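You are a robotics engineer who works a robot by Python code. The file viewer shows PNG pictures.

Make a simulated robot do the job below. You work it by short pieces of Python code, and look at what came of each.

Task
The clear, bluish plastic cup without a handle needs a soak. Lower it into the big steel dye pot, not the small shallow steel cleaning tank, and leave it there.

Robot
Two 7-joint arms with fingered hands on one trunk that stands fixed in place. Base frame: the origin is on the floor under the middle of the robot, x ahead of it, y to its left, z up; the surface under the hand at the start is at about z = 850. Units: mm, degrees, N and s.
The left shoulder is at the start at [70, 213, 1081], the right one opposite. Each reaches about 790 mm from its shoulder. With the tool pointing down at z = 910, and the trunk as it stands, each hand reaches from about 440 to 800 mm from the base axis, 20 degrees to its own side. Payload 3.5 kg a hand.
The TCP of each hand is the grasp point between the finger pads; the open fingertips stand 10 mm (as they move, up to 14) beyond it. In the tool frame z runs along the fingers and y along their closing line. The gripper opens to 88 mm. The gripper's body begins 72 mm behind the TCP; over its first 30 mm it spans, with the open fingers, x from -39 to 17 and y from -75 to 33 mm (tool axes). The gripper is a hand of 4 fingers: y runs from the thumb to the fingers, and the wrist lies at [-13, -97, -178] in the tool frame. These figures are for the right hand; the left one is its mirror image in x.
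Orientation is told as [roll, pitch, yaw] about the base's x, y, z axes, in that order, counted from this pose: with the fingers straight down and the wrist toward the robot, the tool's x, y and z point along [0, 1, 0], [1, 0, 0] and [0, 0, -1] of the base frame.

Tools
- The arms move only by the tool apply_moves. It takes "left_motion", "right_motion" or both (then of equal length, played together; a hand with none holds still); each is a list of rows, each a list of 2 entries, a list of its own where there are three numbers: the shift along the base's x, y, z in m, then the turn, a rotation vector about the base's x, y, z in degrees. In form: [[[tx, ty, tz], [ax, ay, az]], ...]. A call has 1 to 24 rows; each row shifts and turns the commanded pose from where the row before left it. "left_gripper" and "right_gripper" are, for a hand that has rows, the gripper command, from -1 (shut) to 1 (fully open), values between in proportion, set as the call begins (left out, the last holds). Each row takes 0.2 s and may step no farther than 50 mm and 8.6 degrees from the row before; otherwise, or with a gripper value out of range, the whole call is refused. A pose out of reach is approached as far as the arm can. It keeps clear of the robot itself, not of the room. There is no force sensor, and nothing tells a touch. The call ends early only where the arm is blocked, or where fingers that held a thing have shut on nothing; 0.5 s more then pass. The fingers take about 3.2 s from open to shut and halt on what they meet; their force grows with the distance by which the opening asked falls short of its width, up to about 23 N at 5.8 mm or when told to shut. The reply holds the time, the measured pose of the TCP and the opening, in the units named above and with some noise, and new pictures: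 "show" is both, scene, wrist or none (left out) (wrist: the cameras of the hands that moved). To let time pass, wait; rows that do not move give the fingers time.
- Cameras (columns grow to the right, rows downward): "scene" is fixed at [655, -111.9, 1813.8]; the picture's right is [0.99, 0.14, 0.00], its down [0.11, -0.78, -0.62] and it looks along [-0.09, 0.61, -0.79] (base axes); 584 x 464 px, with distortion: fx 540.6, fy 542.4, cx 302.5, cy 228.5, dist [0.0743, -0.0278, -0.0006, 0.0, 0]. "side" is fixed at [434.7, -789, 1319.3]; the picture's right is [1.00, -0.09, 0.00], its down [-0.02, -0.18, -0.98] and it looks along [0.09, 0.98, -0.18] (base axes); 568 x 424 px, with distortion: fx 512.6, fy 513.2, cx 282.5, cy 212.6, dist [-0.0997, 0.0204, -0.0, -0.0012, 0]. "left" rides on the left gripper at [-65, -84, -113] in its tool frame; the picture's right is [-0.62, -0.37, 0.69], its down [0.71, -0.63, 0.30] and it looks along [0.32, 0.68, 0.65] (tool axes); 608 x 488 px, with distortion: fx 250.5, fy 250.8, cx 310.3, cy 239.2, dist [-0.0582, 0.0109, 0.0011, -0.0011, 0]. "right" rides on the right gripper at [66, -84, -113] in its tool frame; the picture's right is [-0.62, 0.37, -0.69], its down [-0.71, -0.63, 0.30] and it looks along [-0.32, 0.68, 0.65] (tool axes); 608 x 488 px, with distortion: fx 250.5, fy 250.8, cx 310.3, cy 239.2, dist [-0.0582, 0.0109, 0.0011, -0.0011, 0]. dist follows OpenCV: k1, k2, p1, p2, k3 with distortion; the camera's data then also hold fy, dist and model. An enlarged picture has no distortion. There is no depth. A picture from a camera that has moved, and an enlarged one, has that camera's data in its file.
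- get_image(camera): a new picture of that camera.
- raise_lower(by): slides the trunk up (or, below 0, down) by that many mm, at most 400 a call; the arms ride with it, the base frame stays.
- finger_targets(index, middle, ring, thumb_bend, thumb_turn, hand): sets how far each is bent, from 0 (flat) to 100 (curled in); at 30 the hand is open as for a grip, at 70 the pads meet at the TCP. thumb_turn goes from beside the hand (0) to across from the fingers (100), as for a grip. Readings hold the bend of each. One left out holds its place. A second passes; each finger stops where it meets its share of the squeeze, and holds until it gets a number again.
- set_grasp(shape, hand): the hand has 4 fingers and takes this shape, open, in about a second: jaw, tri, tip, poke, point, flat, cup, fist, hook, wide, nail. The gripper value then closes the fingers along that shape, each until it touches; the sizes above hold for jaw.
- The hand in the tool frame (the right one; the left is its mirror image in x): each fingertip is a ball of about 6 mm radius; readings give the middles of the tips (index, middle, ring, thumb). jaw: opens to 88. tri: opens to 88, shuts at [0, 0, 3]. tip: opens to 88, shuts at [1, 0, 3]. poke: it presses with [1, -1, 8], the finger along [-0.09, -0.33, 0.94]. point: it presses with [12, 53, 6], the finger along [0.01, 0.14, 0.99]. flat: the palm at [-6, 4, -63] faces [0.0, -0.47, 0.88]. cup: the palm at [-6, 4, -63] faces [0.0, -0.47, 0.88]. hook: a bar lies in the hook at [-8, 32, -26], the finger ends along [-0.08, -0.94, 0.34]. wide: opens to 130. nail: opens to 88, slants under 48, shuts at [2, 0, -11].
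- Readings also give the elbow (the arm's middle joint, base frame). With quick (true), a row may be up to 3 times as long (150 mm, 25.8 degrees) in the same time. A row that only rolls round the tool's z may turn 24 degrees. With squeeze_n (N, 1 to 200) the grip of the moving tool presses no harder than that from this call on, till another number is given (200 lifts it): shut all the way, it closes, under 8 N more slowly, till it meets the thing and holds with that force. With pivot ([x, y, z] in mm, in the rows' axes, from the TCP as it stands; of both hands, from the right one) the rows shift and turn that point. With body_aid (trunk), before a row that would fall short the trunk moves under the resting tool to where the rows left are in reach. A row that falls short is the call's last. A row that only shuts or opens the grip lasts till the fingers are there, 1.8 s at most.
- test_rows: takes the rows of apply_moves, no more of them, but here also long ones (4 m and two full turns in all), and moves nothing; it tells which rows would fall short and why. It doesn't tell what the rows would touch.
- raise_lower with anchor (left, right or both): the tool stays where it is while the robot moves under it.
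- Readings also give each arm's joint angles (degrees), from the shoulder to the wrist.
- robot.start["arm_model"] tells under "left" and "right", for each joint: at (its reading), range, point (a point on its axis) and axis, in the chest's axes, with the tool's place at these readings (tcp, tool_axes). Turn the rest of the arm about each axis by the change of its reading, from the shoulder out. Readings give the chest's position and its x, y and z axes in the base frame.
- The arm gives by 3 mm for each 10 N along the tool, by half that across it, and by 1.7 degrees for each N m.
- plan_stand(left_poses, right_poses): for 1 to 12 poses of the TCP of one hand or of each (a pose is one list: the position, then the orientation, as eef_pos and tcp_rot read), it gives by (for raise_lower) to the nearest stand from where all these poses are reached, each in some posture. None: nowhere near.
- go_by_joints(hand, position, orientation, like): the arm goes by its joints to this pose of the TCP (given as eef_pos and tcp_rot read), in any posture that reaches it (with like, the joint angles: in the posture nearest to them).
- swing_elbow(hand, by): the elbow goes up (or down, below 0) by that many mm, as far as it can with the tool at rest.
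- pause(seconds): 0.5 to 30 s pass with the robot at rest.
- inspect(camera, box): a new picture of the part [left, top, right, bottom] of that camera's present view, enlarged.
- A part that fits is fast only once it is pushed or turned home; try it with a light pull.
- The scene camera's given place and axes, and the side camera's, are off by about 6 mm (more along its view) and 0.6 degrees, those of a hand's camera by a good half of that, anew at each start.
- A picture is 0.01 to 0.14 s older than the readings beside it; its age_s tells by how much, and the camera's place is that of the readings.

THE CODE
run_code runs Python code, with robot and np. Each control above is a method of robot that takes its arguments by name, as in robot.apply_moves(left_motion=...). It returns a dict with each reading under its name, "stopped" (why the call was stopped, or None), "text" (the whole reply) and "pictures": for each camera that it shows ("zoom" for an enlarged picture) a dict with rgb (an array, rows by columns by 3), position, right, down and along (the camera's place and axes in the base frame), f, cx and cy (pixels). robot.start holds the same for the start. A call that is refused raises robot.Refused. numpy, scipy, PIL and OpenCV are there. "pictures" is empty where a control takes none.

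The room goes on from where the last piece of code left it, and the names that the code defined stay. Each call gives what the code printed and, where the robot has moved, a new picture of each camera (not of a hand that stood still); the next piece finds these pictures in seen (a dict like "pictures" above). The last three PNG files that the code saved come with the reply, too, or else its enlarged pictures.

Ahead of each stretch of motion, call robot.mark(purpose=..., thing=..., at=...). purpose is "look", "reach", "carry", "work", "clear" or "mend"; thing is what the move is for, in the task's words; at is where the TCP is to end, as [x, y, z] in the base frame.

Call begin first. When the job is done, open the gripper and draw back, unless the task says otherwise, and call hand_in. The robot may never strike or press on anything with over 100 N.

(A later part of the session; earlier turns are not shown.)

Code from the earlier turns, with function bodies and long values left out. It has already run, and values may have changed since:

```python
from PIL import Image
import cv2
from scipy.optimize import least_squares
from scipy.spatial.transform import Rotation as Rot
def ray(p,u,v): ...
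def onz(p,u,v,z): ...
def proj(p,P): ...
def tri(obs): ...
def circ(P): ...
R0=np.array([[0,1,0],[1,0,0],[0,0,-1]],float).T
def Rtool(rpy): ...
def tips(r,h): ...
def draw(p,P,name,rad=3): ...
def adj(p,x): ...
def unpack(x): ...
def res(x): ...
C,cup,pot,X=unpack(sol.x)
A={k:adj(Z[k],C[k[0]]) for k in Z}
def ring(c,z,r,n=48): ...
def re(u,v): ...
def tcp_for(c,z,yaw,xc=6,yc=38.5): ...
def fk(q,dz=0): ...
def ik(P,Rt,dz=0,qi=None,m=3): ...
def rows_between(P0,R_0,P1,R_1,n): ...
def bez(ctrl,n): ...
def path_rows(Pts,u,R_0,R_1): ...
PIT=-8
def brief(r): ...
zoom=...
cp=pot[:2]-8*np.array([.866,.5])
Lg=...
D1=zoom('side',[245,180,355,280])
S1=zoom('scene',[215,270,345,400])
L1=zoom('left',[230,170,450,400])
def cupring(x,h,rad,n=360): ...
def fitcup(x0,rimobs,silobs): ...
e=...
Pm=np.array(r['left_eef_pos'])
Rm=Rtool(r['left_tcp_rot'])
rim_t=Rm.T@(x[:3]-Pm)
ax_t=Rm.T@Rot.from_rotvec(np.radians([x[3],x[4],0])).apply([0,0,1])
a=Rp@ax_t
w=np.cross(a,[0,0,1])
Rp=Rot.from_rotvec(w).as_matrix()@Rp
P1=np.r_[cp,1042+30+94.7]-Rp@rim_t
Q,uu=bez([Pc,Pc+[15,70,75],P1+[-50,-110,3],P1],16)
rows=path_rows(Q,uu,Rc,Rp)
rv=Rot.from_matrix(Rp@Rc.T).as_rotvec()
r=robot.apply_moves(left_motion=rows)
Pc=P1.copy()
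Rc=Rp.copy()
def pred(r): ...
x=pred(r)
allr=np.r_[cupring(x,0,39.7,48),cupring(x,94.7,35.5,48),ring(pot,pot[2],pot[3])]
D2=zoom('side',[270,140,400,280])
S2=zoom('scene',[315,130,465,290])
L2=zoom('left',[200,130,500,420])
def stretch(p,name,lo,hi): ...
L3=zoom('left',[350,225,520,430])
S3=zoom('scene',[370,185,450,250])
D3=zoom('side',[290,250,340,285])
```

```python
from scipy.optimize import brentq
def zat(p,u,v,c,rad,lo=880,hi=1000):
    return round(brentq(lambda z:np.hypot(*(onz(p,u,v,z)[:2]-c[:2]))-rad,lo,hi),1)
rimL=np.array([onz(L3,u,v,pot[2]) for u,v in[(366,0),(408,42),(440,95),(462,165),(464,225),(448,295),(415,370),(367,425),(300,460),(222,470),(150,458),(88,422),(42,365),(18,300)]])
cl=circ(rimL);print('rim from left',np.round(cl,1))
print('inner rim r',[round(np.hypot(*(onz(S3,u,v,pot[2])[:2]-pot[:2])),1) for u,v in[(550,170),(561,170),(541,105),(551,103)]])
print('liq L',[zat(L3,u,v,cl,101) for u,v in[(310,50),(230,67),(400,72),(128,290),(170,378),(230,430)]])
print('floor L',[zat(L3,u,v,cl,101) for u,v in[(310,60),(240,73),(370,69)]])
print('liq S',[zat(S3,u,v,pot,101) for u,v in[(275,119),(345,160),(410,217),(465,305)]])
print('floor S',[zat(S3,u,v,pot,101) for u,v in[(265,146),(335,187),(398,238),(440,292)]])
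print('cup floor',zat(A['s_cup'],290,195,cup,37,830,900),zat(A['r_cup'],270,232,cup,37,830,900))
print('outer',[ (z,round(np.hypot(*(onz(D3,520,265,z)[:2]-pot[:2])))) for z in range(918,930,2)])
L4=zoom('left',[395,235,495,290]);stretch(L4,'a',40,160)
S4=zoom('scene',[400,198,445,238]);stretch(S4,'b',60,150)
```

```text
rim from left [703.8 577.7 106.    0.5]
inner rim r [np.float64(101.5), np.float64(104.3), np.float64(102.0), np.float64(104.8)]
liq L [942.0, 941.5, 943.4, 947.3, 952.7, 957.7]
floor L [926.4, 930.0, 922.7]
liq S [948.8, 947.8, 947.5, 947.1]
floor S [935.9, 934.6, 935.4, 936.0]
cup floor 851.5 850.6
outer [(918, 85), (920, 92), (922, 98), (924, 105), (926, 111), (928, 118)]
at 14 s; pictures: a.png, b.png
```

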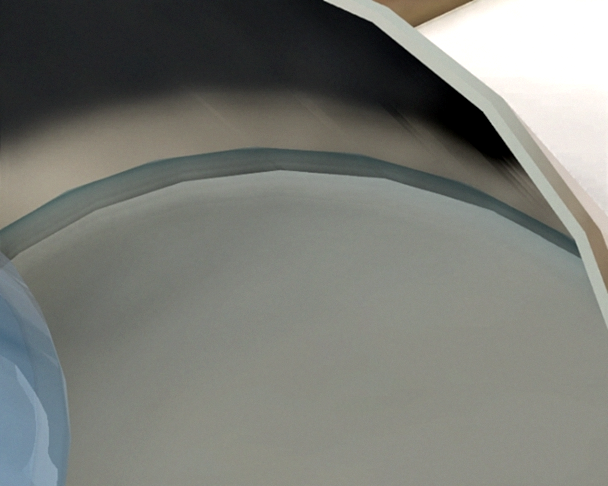

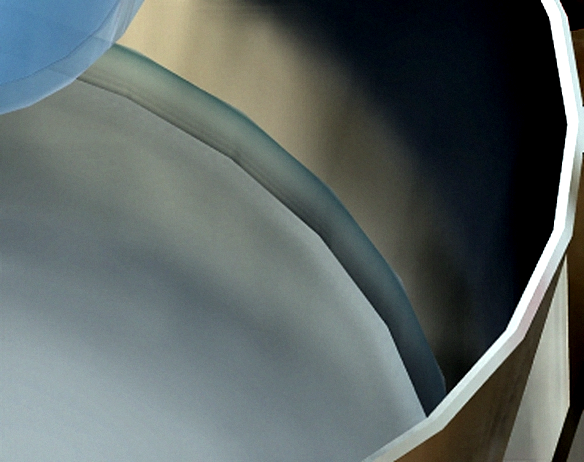

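```python
rimv_S=[(S3,541,105),(S3,551,170),(S3,542,236),(S3,515,295),(S3,468,348),(S3,403,391),(S3,322,421),(S3,232,436),(S3,137,435),(S3,45,417),(S4,567,125),(S4,554,231),(S4,507,331)]
V=np.array([onz(p,u,v,pot[2]) for p,u,v in rimv_S]);print(np.round(circ(V),1))
az=np.degrees(np.arctan2(V[:,1]-pot[1],V[:,0]-pot[0]));print(az)
for lab,p,L,c in(('floorS',S4,[(387,325),(320,237),(233,159),(128,97)],pot),('floorL',L4,[(92,211),(184,181),(281,170),(388,179),(493,210)],cl),('liqL',L4,[(68,191),(160,160),(265,148),(370,157)],cl)):
    for z in(925,930,935,940,945):
        W=np.array([onz(p,u,v,z) for u,v in L])
        print(lab,z,'r',np.hypot(W[:,0]-c[0],W[:,1]-c[1]),'az',np.degrees(np.arctan2(W[:,1]-c[1],W[:,0]-c[0])),'side',np.linalg.norm(np.diff(W,axis=0),axis=1))
print(np.degrees(np.arctan2(rimL[:,1]-cl[1],rimL[:,0]-cl[0])))
```

```text
[706.3 580.2 102.    0.2]
[  12.7   -0.1  -13.1  -25.4  -38.   -50.8  -63.9  -77.   -90.3 -103.2
    0.   -12.9  -25.7]
floorS 925 r [106.7 108.  109.6 110.6] az [29.5 41.6 53.7 65.8] side [22.6 23.  23.2]
floorS 930 r [104.  104.6 105.7 106.3] az [27.8 40.1 52.6 65.1] side [22.5 22.9 23. ]
floorS 935 r [101.3 101.3 101.8 102. ] az [25.9 38.5 51.4 64.3] side [22.4 22.8 22.9]
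floorS 940 r [98.8 98.1 97.9 97.8] az [23.9 36.9 50.1 63.5] side [22.2 22.7 22.8]
floorS 945 r [96.4 94.9 94.1 93.5] az [21.8 35.1 48.7 62.6] side [22.1 22.5 22.7]
floorL 925 r [104.5 103.5 102.7 102.1 101.6] az [  2.6 -11.1 -24.2 -37.6 -50.3] side [24.8 23.5 23.9 22.5]
floorL 930 r [101.3 100.8 100.5 100.5 100.6] az [  1.5 -12.4 -25.6 -39.  -51.7] side [24.5 23.1 23.6 22.2]
floorL 935 r [98.2 98.2 98.5 99.1 99.7] az [  0.4 -13.7 -27.  -40.5 -53.1] side [24.1 22.8 23.2 21.8]
floorL 940 r [95.1 95.6 96.5 97.6 98.8] az [ -0.8 -15.1 -28.5 -42.  -54.5] side [23.7 22.4 22.8 21.5]
floorL 945 r [92.  93.1 94.5 96.3 98. ] az [ -2.1 -16.6 -30.  -43.5 -56. ] side [23.3 22.1 22.5 21.2]
liqL 925 r [113.5 111.2 108.8 106.7] az [  4.8  -8.3 -21.9 -34.7] side [25.6 26.2 24.2]
liqL 930 r [110.1 108.3 106.4 105. ] az [  3.8  -9.4 -23.2 -36.1] side [25.2 25.8 23.8]
liqL 935 r [106.7 105.5 104.2 103.3] az [  2.8 -10.6 -24.5 -37.5] side [24.9 25.4 23.4]
liqL 940 r [103.4 102.6 102.  101.7] az [  1.7 -11.9 -25.9 -38.9] side [24.5 25.  23.1]
liqL 945 r [100.1  99.9  99.8 100.1] az [  0.6 -13.2 -27.4 -40.4] side [24.1 24.6 22.7]
[ -68.9  -81.7  -93.7 -106.4 -116.1 -127.4 -140.1 -151.8 -164.9 -179.9
  164.3  147.5  129.2  110.8]
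at 14 s; pictures: none, as the robot has not moved
```

```python
Lref=zoom('left',[270,195,420,355])
steps=[6,12,17,19,19,18,15,12,9,6,4,3,2]
print(sum(steps))
rows=[[[0,0,-s/1000],[0,0,0]] for s in steps]
robot.mark(purpose='carry',thing='clear bluish plastic cup',at=[float(Pc[0]),float(Pc[1]),1013.])
r=robot.apply_moves(left_motion=rows);brief(r);Pc=Pc-[0,0,sum(steps)]
x=pred(r);print(x,x[2]-94.7)
allr=np.r_[cupring(x,0,39.7,48),cupring(x,94.7,35.5,48)]
S5=zoom('scene',[335,160,450,260]);draw(S5,allr,'a',1)
L5=zoom('left',[270,195,420,355])
Image.fromarray(np.hstack([Lref['rgb'],L5['rgb']])).save('b.png')
draw(zoom('side',[260,165,400,285]),allr[:48],'c',1)
```

```text
142
{'stopped': None, 'time_s': 16.9, 'left_eef_pos': [673.0, 548.3, 1012.8], 'left_tcp_rot': [-0.3, -9.2, 22.0], 'left_finger_gap': 0.0, 'left_shape': 'jaw', 'left_bend': [70.0, 71.0, 70.0, 70.0, 100.0], 'left_fingertips': [[-4.8, 4.0, 4.6], [9.1, 3.0, 1.9], [23.0, 6.0, 0.5], [-0.1, -7.1, 2.6]], 'left_joint angles': [103.9, 25.6, -31.7, 40.1, -24.7, -11.3, 17.5], 'left_elbow': [329.3, 353.0, 1281.4], "left joints allow a turn about the tool's z of": [10.0, -50.0], 'chest position': [5.7, 3.1, 1242.1]}
[ 697.7  574.8 1027.8   -0.1   -0.2] 933.1453914988992
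at 17 s; pictures: scene, left, side, a.png, b.png, c.png
```

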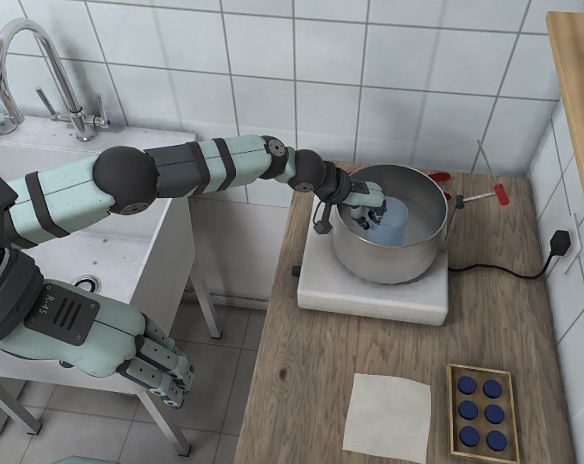

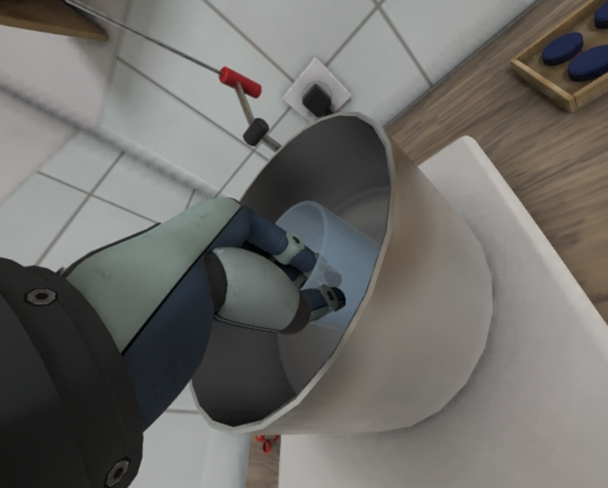

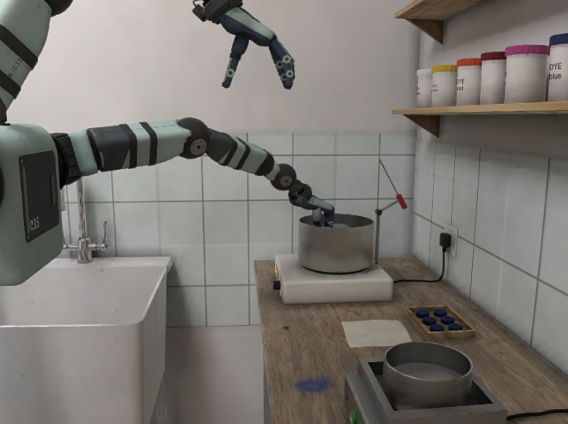

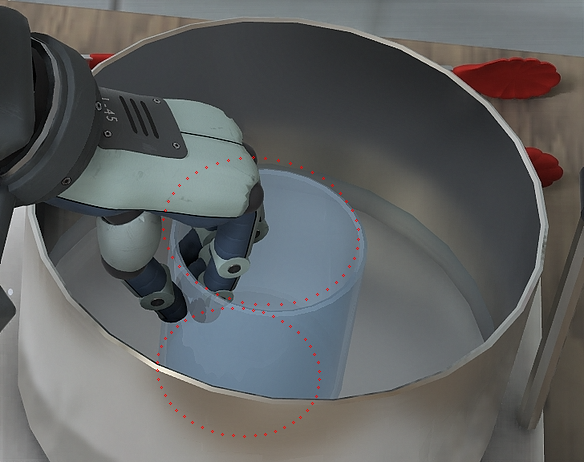

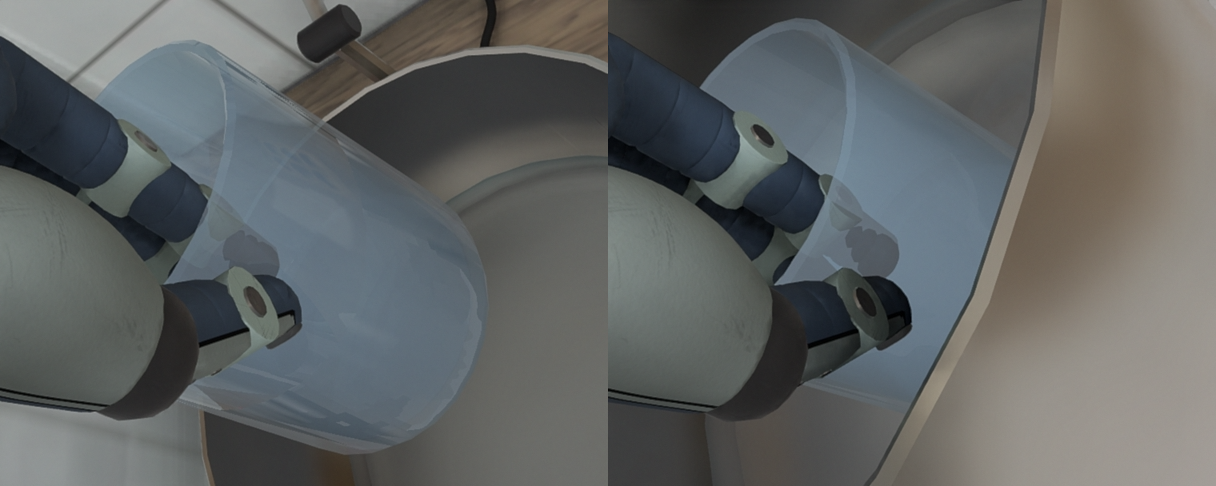

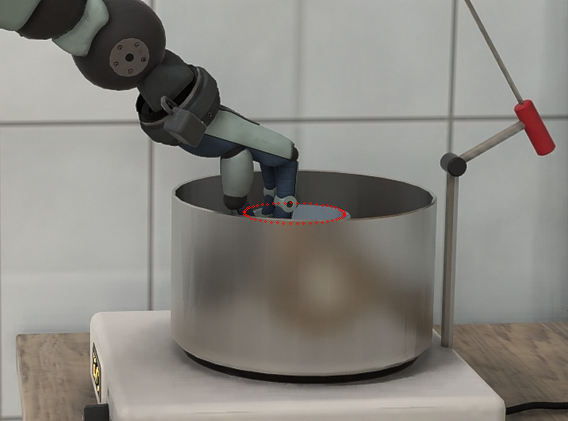

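```python
D5=zoom('side',[305,205,365,240]);S6=zoom('scene',[355,188,420,248])
allr=cupring(x,0,39.7,48)
draw(D5,allr,'a',1);draw(S6,allr,'b',1)
L6=zoom('left',[230,170,450,400])
Image.fromarray(np.hstack([Lg['rgb'],L6['rgb']])).save('c.png')
```

```text
at 17 s; pictures: a.png, b.png, c.png
```

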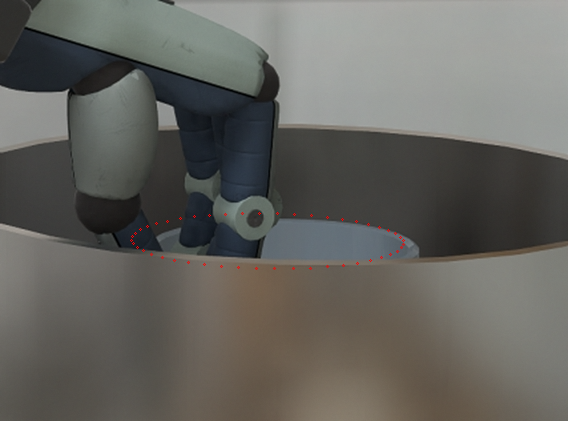

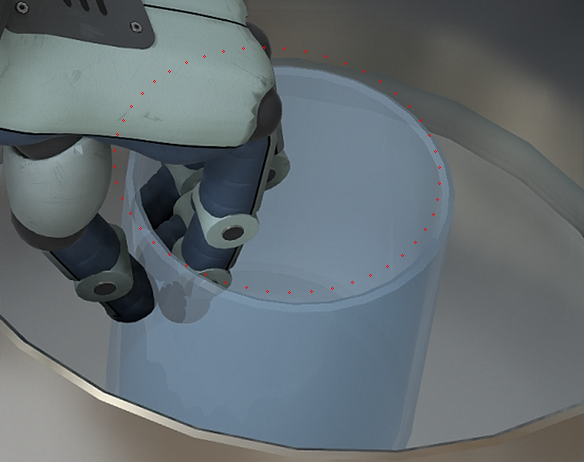

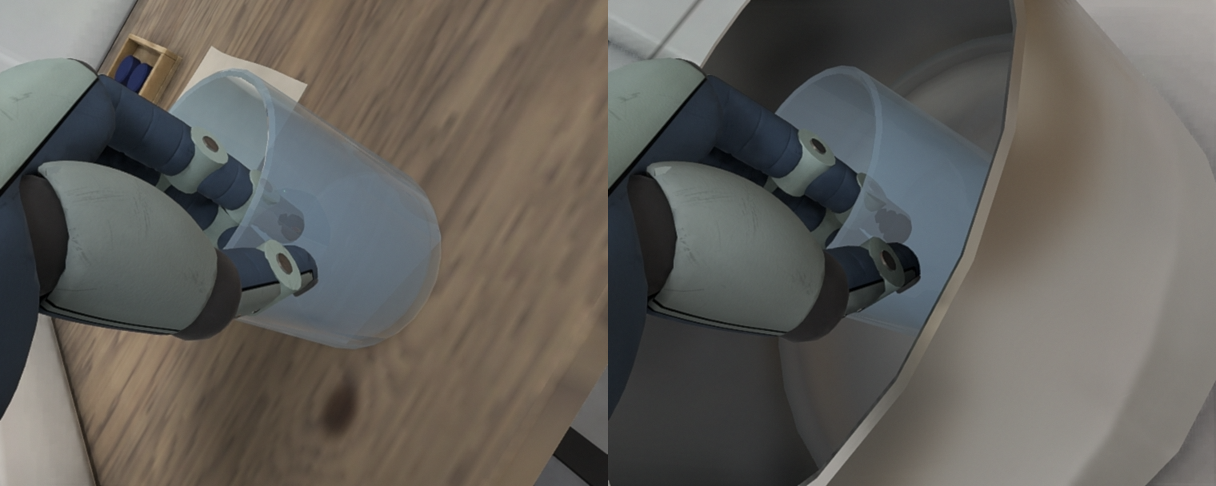

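```python
xf,e=fitcup(x,[(S6,[(455,195),(290,311),(300,62),(400,95),(400,277),(127,185),(435,133),(350,303)]),(D5,[(300,218),(380,227),(418,250),(165,232)])],[(S6,[(411,440),(440,290),(106,385),(110,340)])])
print(xf,e,xf[2]-94.7)
r=robot.apply_moves(left_motion=[[[0,0,-.0015],[0,0,0]]]*2);brief(r);Pc=Pc-[0,0,3]
D7=zoom('side',[305,205,365,240]);S7=zoom('scene',[355,188,420,248]);L7=zoom('left',[270,195,420,355])
Image.fromarray(np.hstack([D5['rgb'],D7['rgb']])).save('a.png')
Image.fromarray(np.hstack([S6['rgb'],S7['rgb']])).save('b.png')
Image.fromarray(np.hstack([L5['rgb'],L7['rgb']])).save('c.png')
```

```text
[ 701.4  571.5 1026.5    0.5   -1.2] 0.4186272652590454 931.8045128515334
{'stopped': None, 'time_s': 18.4, 'left_eef_pos': [673.7, 548.2, 1009.6], 'left_tcp_rot': [-0.3, -9.2, 22.0], 'left_finger_gap': 0.0, 'left_shape': 'jaw', 'left_bend': [69.0, 71.0, 70.0, 70.0, 100.0], 'left_fingertips': [[-3.3, 3.0, 4.0], [9.5, 2.2, 2.4], [23.2, 6.6, 0.2], [0.9, -6.9, 2.3]], 'left_joint angles': [103.5, 25.8, -31.5, 39.7, -24.7, -11.3, 17.5], 'left_elbow': [327.6, 355.0, 1279.9], "left joints allow a turn about the tool's z of": [10.0, -50.0], 'chest position': [5.6, 3.1, 1242.1]}
at 18 s; pictures: scene, side, a.png, b.png, c.png
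```

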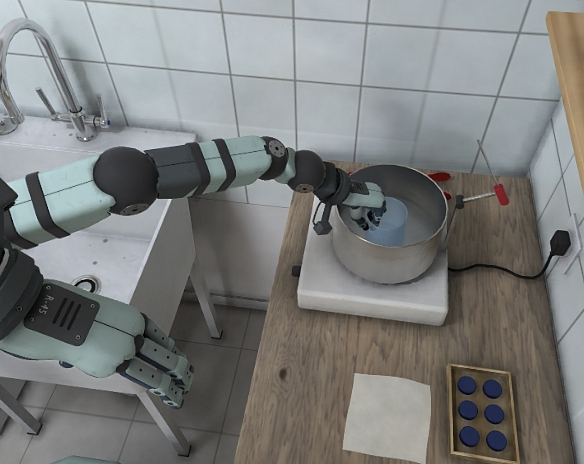

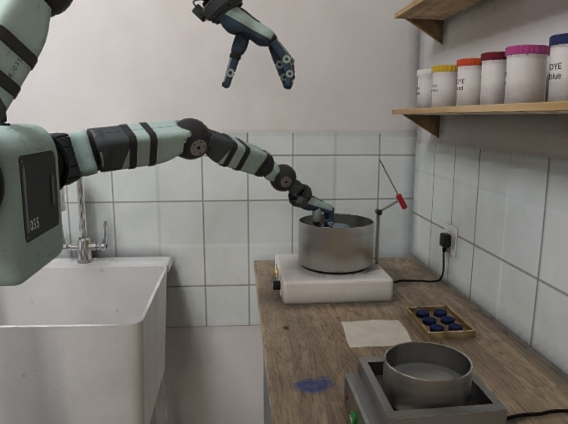

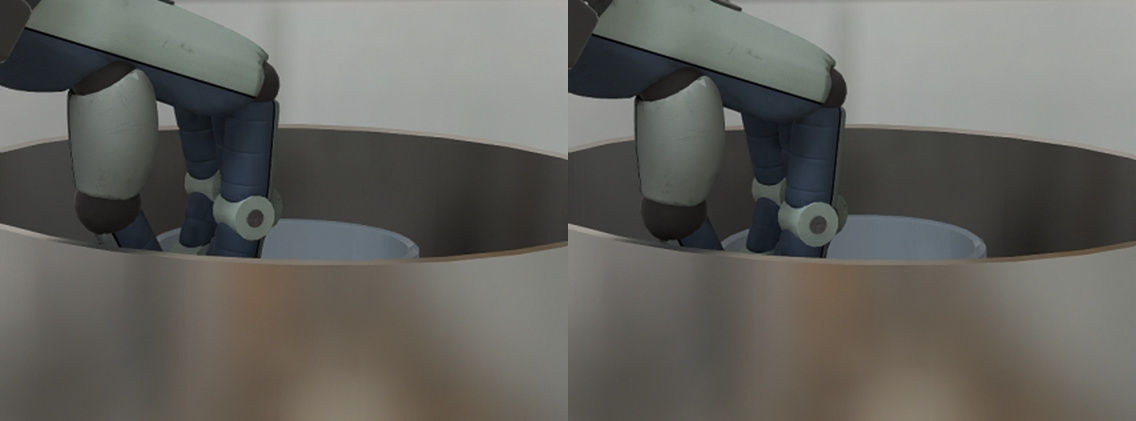

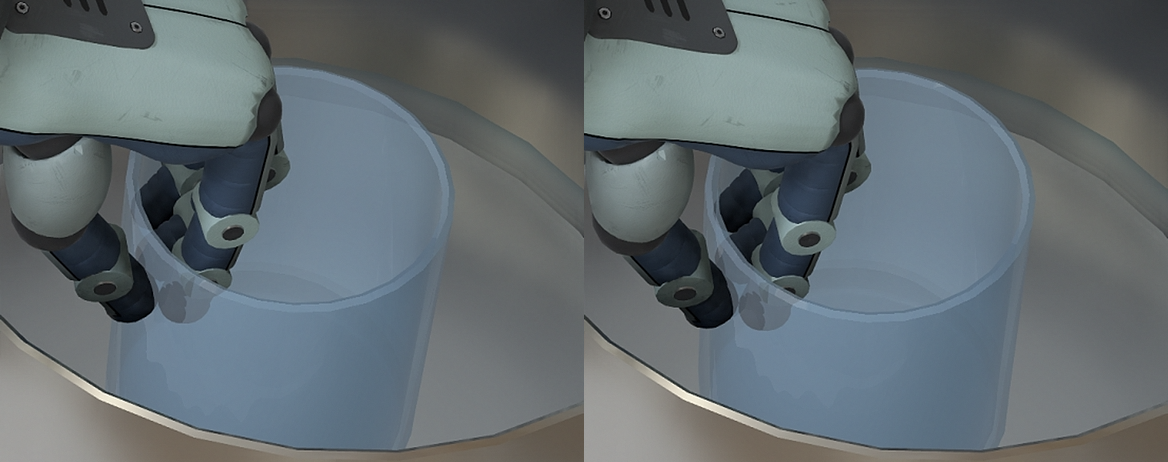

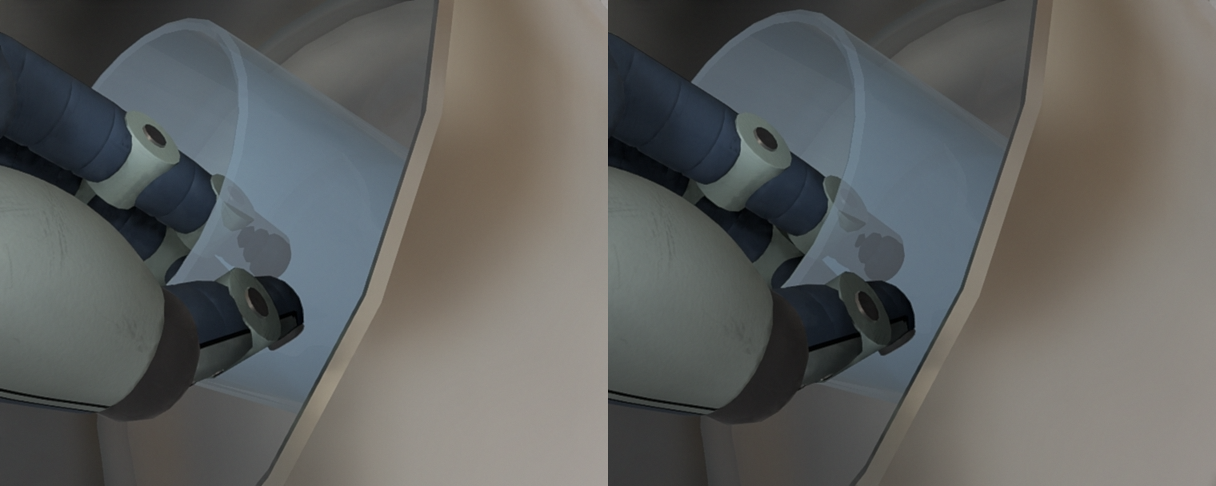

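```python
Pend=np.array([520.,460.,1190.])
robot.mark(purpose='clear',thing='clear bluish plastic cup',at=[float(a) for a in Pend])
r=robot.apply_moves(left_motion=[[[0,0,0],[0,0,0]]],left_gripper=-0.15);brief(r)
print(tips(r,'left'))
Image.fromarray(zoom('scene',[335,160,450,260])['rgb']).save('a.png')
Image.fromarray(zoom('left',[230,150,420,380])['rgb']).save('b.png')
Q,uu=bez([Pc,Pc+[0,0,110],Pc+[0,0,160],Pend],12)
rows=path_rows(Q,uu,Rc,Rc);print(Q);print(robot.test_rows(left_motion=rows)['text'])
```

```text
{'stopped': None, 'time_s': 20.2, 'left_eef_pos': [673.7, 548.4, 1009.4], 'left_tcp_rot': [-0.3, -9.2, 22.0], 'left_finger_gap': 37.3, 'left_shape': 'jaw', 'left_bend': [53.0, 54.0, 53.0, 54.0, 100.0], 'left_fingertips': [[-5.6, 25.2, 2.8], [9.8, 23.6, 3.1], [23.0, 25.5, 0.1], [1.2, -26.5, 3.5]], 'left_joint angles': [103.4, 25.8, -31.5, 39.6, -24.7, -11.3, 17.5], 'left_elbow': [325.9, 354.2, 1277.9], "left joints allow a turn about the tool's z of": [10.0, -50.0], 'chest position': [5.6, 3.0, 1242.1]}
[[ 699.3  552.7 1010.7]
 [ 692.1  566.4 1010.1]
 [ 688.5  579.2 1013.3]
 [ 649.5  539.9 1001.7]]
[[ 674.8  549.3 1006.7]
 [ 674.7  549.3 1021.2]
 [ 674.5  549.2 1041.4]
 [ 673.5  548.6 1066.1]
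 [ 669.9  546.5 1094. ]
 [ 660.4  541.  1122.3]
 [ 642.5  530.7 1146. ]
 [ 619.1  517.2 1162.3]
 [ 594.4  502.9 1173. ]
 [ 570.7  489.3 1180. ]
 [ 549.7  477.1 1184.8]
 [ 532.4  467.2 1188. ]
 [ 520.   460.  1190. ]]
every row is in reach
left fingertips at the last pose, as now bent (base frame): [[543.0, 464.0, 1194.0], [537.0, 477.0, 1194.0], [532.0, 490.0, 1197.0], [494.0, 450.0, 1186.0]]
at 20 s; pictures: scene, left, side, a.png, b.png
```

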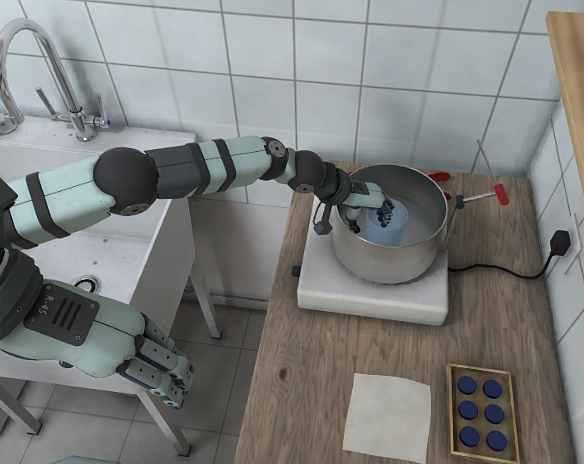

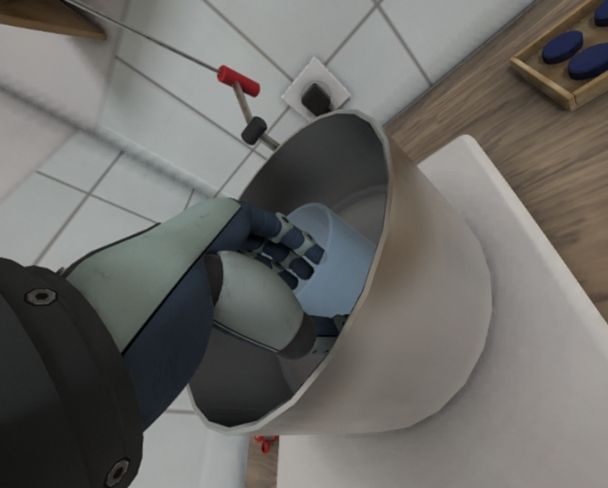

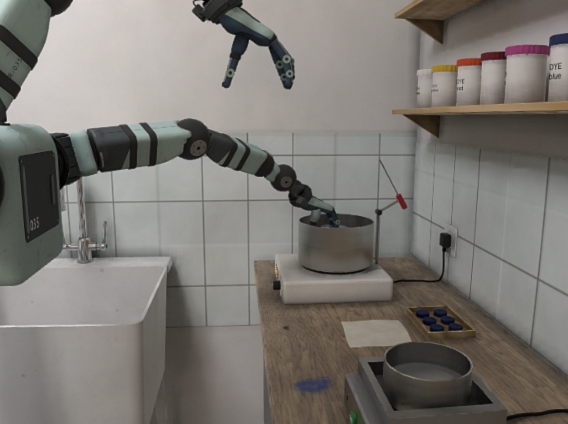

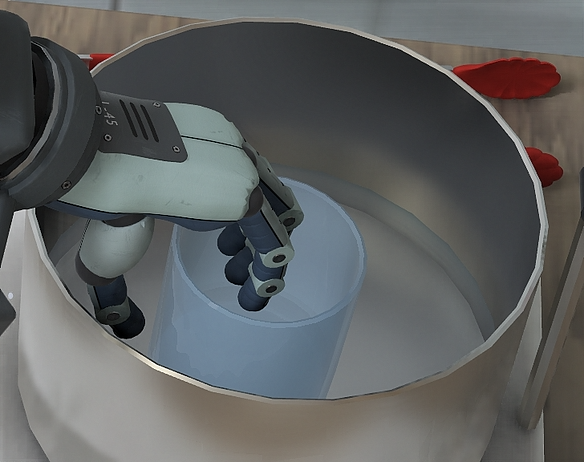

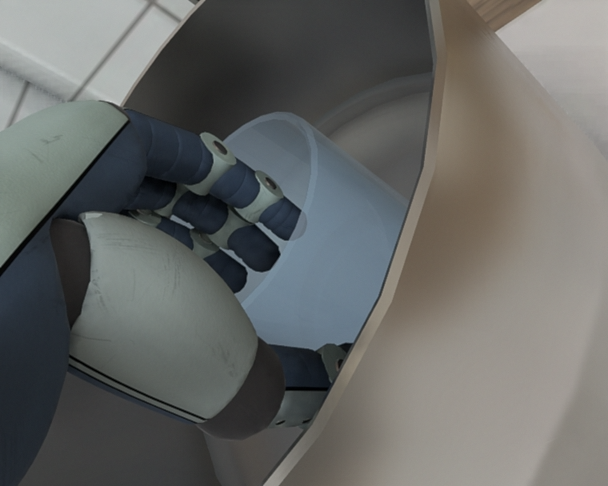

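```python
Pu=Pc+[0,0,90]
Q,uu=bez([Pc,Pu],5)
r=robot.apply_moves(left_motion=path_rows(Q,uu,Rc,Rc));brief(r)
if r['stopped'] is None:
    Q,uu=bez([Pu,Pu+[-25,-15,60],Pend],9)
    r=robot.apply_moves(left_motion=path_rows(Q,uu,Rc,Rc),left_gripper=1);brief(r)
draw(zoom('scene',[290,130,520,330]),ring(pot,pot[2],pot[3]),'a',1)
draw(zoom('side',[255,150,455,350]),ring(pot,pot[2],pot[3]),'b',1)
```

```text
{'stopped': None, 'time_s': 21.7, 'left_eef_pos': [673.7, 548.4, 1100.8], 'left_tcp_rot': [-0.1, -8.7, 22.0], 'left_finger_gap': 37.7, 'left_shape': 'jaw', 'left_bend': [53.0, 54.0, 53.0, 53.0, 100.0], 'left_fingertips': [[-5.6, 25.2, 2.8], [9.8, 23.6, 3.1], [23.0, 25.5, 0.1], [1.2, -26.5, 3.5]], 'left_joint angles': [114.1, 25.3, -34.1, 39.7, -27.0, -21.3, 17.0], 'left_elbow': [320.1, 356.6, 1326.7], "left joints allow a turn about the tool's z of": [10.0, -50.0], 'chest position': [5.5, 3.1, 1242.1]}
{'stopped': None, 'time_s': 24.0, 'left_eef_pos': [517.7, 459.6, 1194.0], 'left_tcp_rot': [-0.1, -9.0, 22.0], 'left_finger_gap': 87.6, 'left_shape': 'jaw', 'left_bend': [30.0, 30.0, 30.0, 33.0, 98.0], 'left_fingertips': [[-4.7, 48.7, 1.7], [8.8, 49.1, 3.4], [22.7, 50.1, 0.7], [-0.3, -50.3, 0.6]], 'left_joint angles': [148.2, -2.9, -54.2, 103.6, -37.5, -3.9, 6.2], 'left_elbow': [240.4, 220.1, 1480.7], "left joints allow a turn about the tool's z of": [80.0, -160.0], 'chest position': [3.9, 2.0, 1241.4]}
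at 24 s; pictures: scene, left, side, a.png, b.png
```

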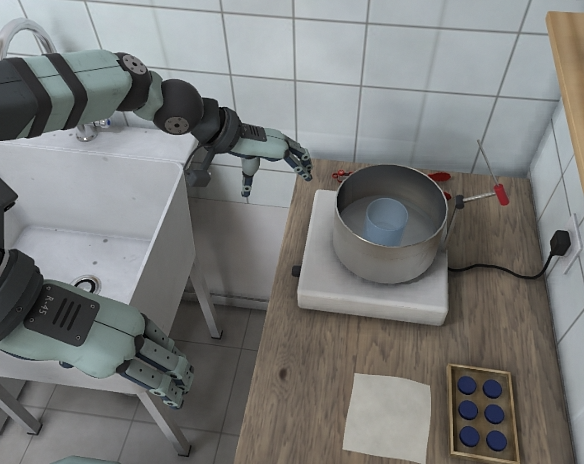

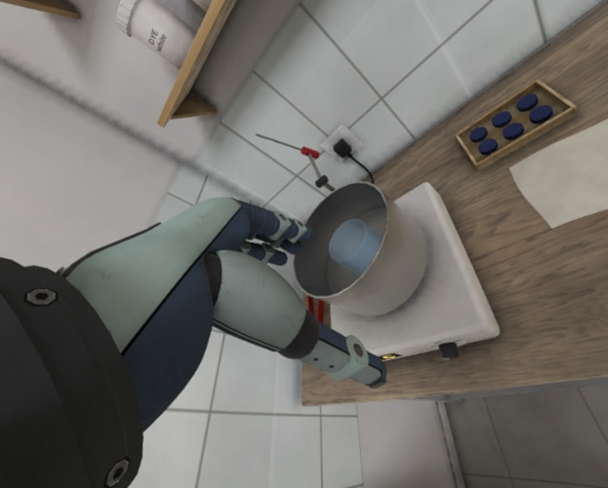

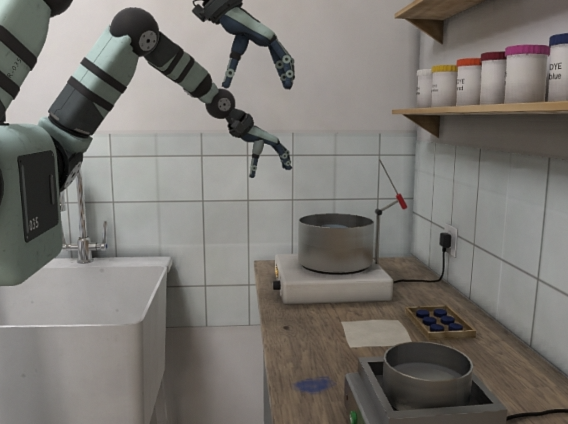

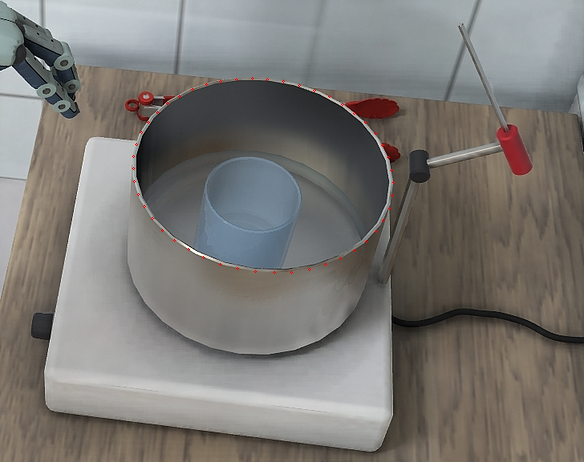

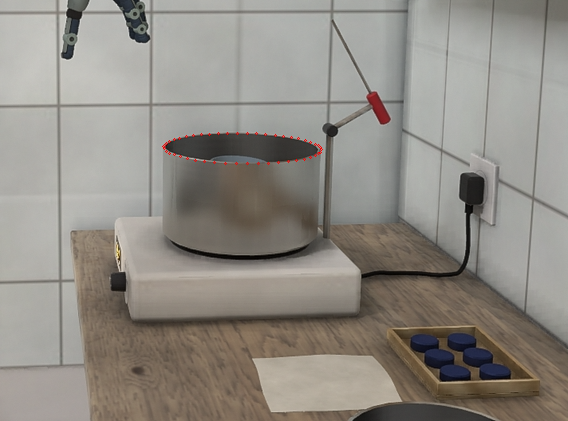

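Request:
hand_in()

```text
Handed in.
```

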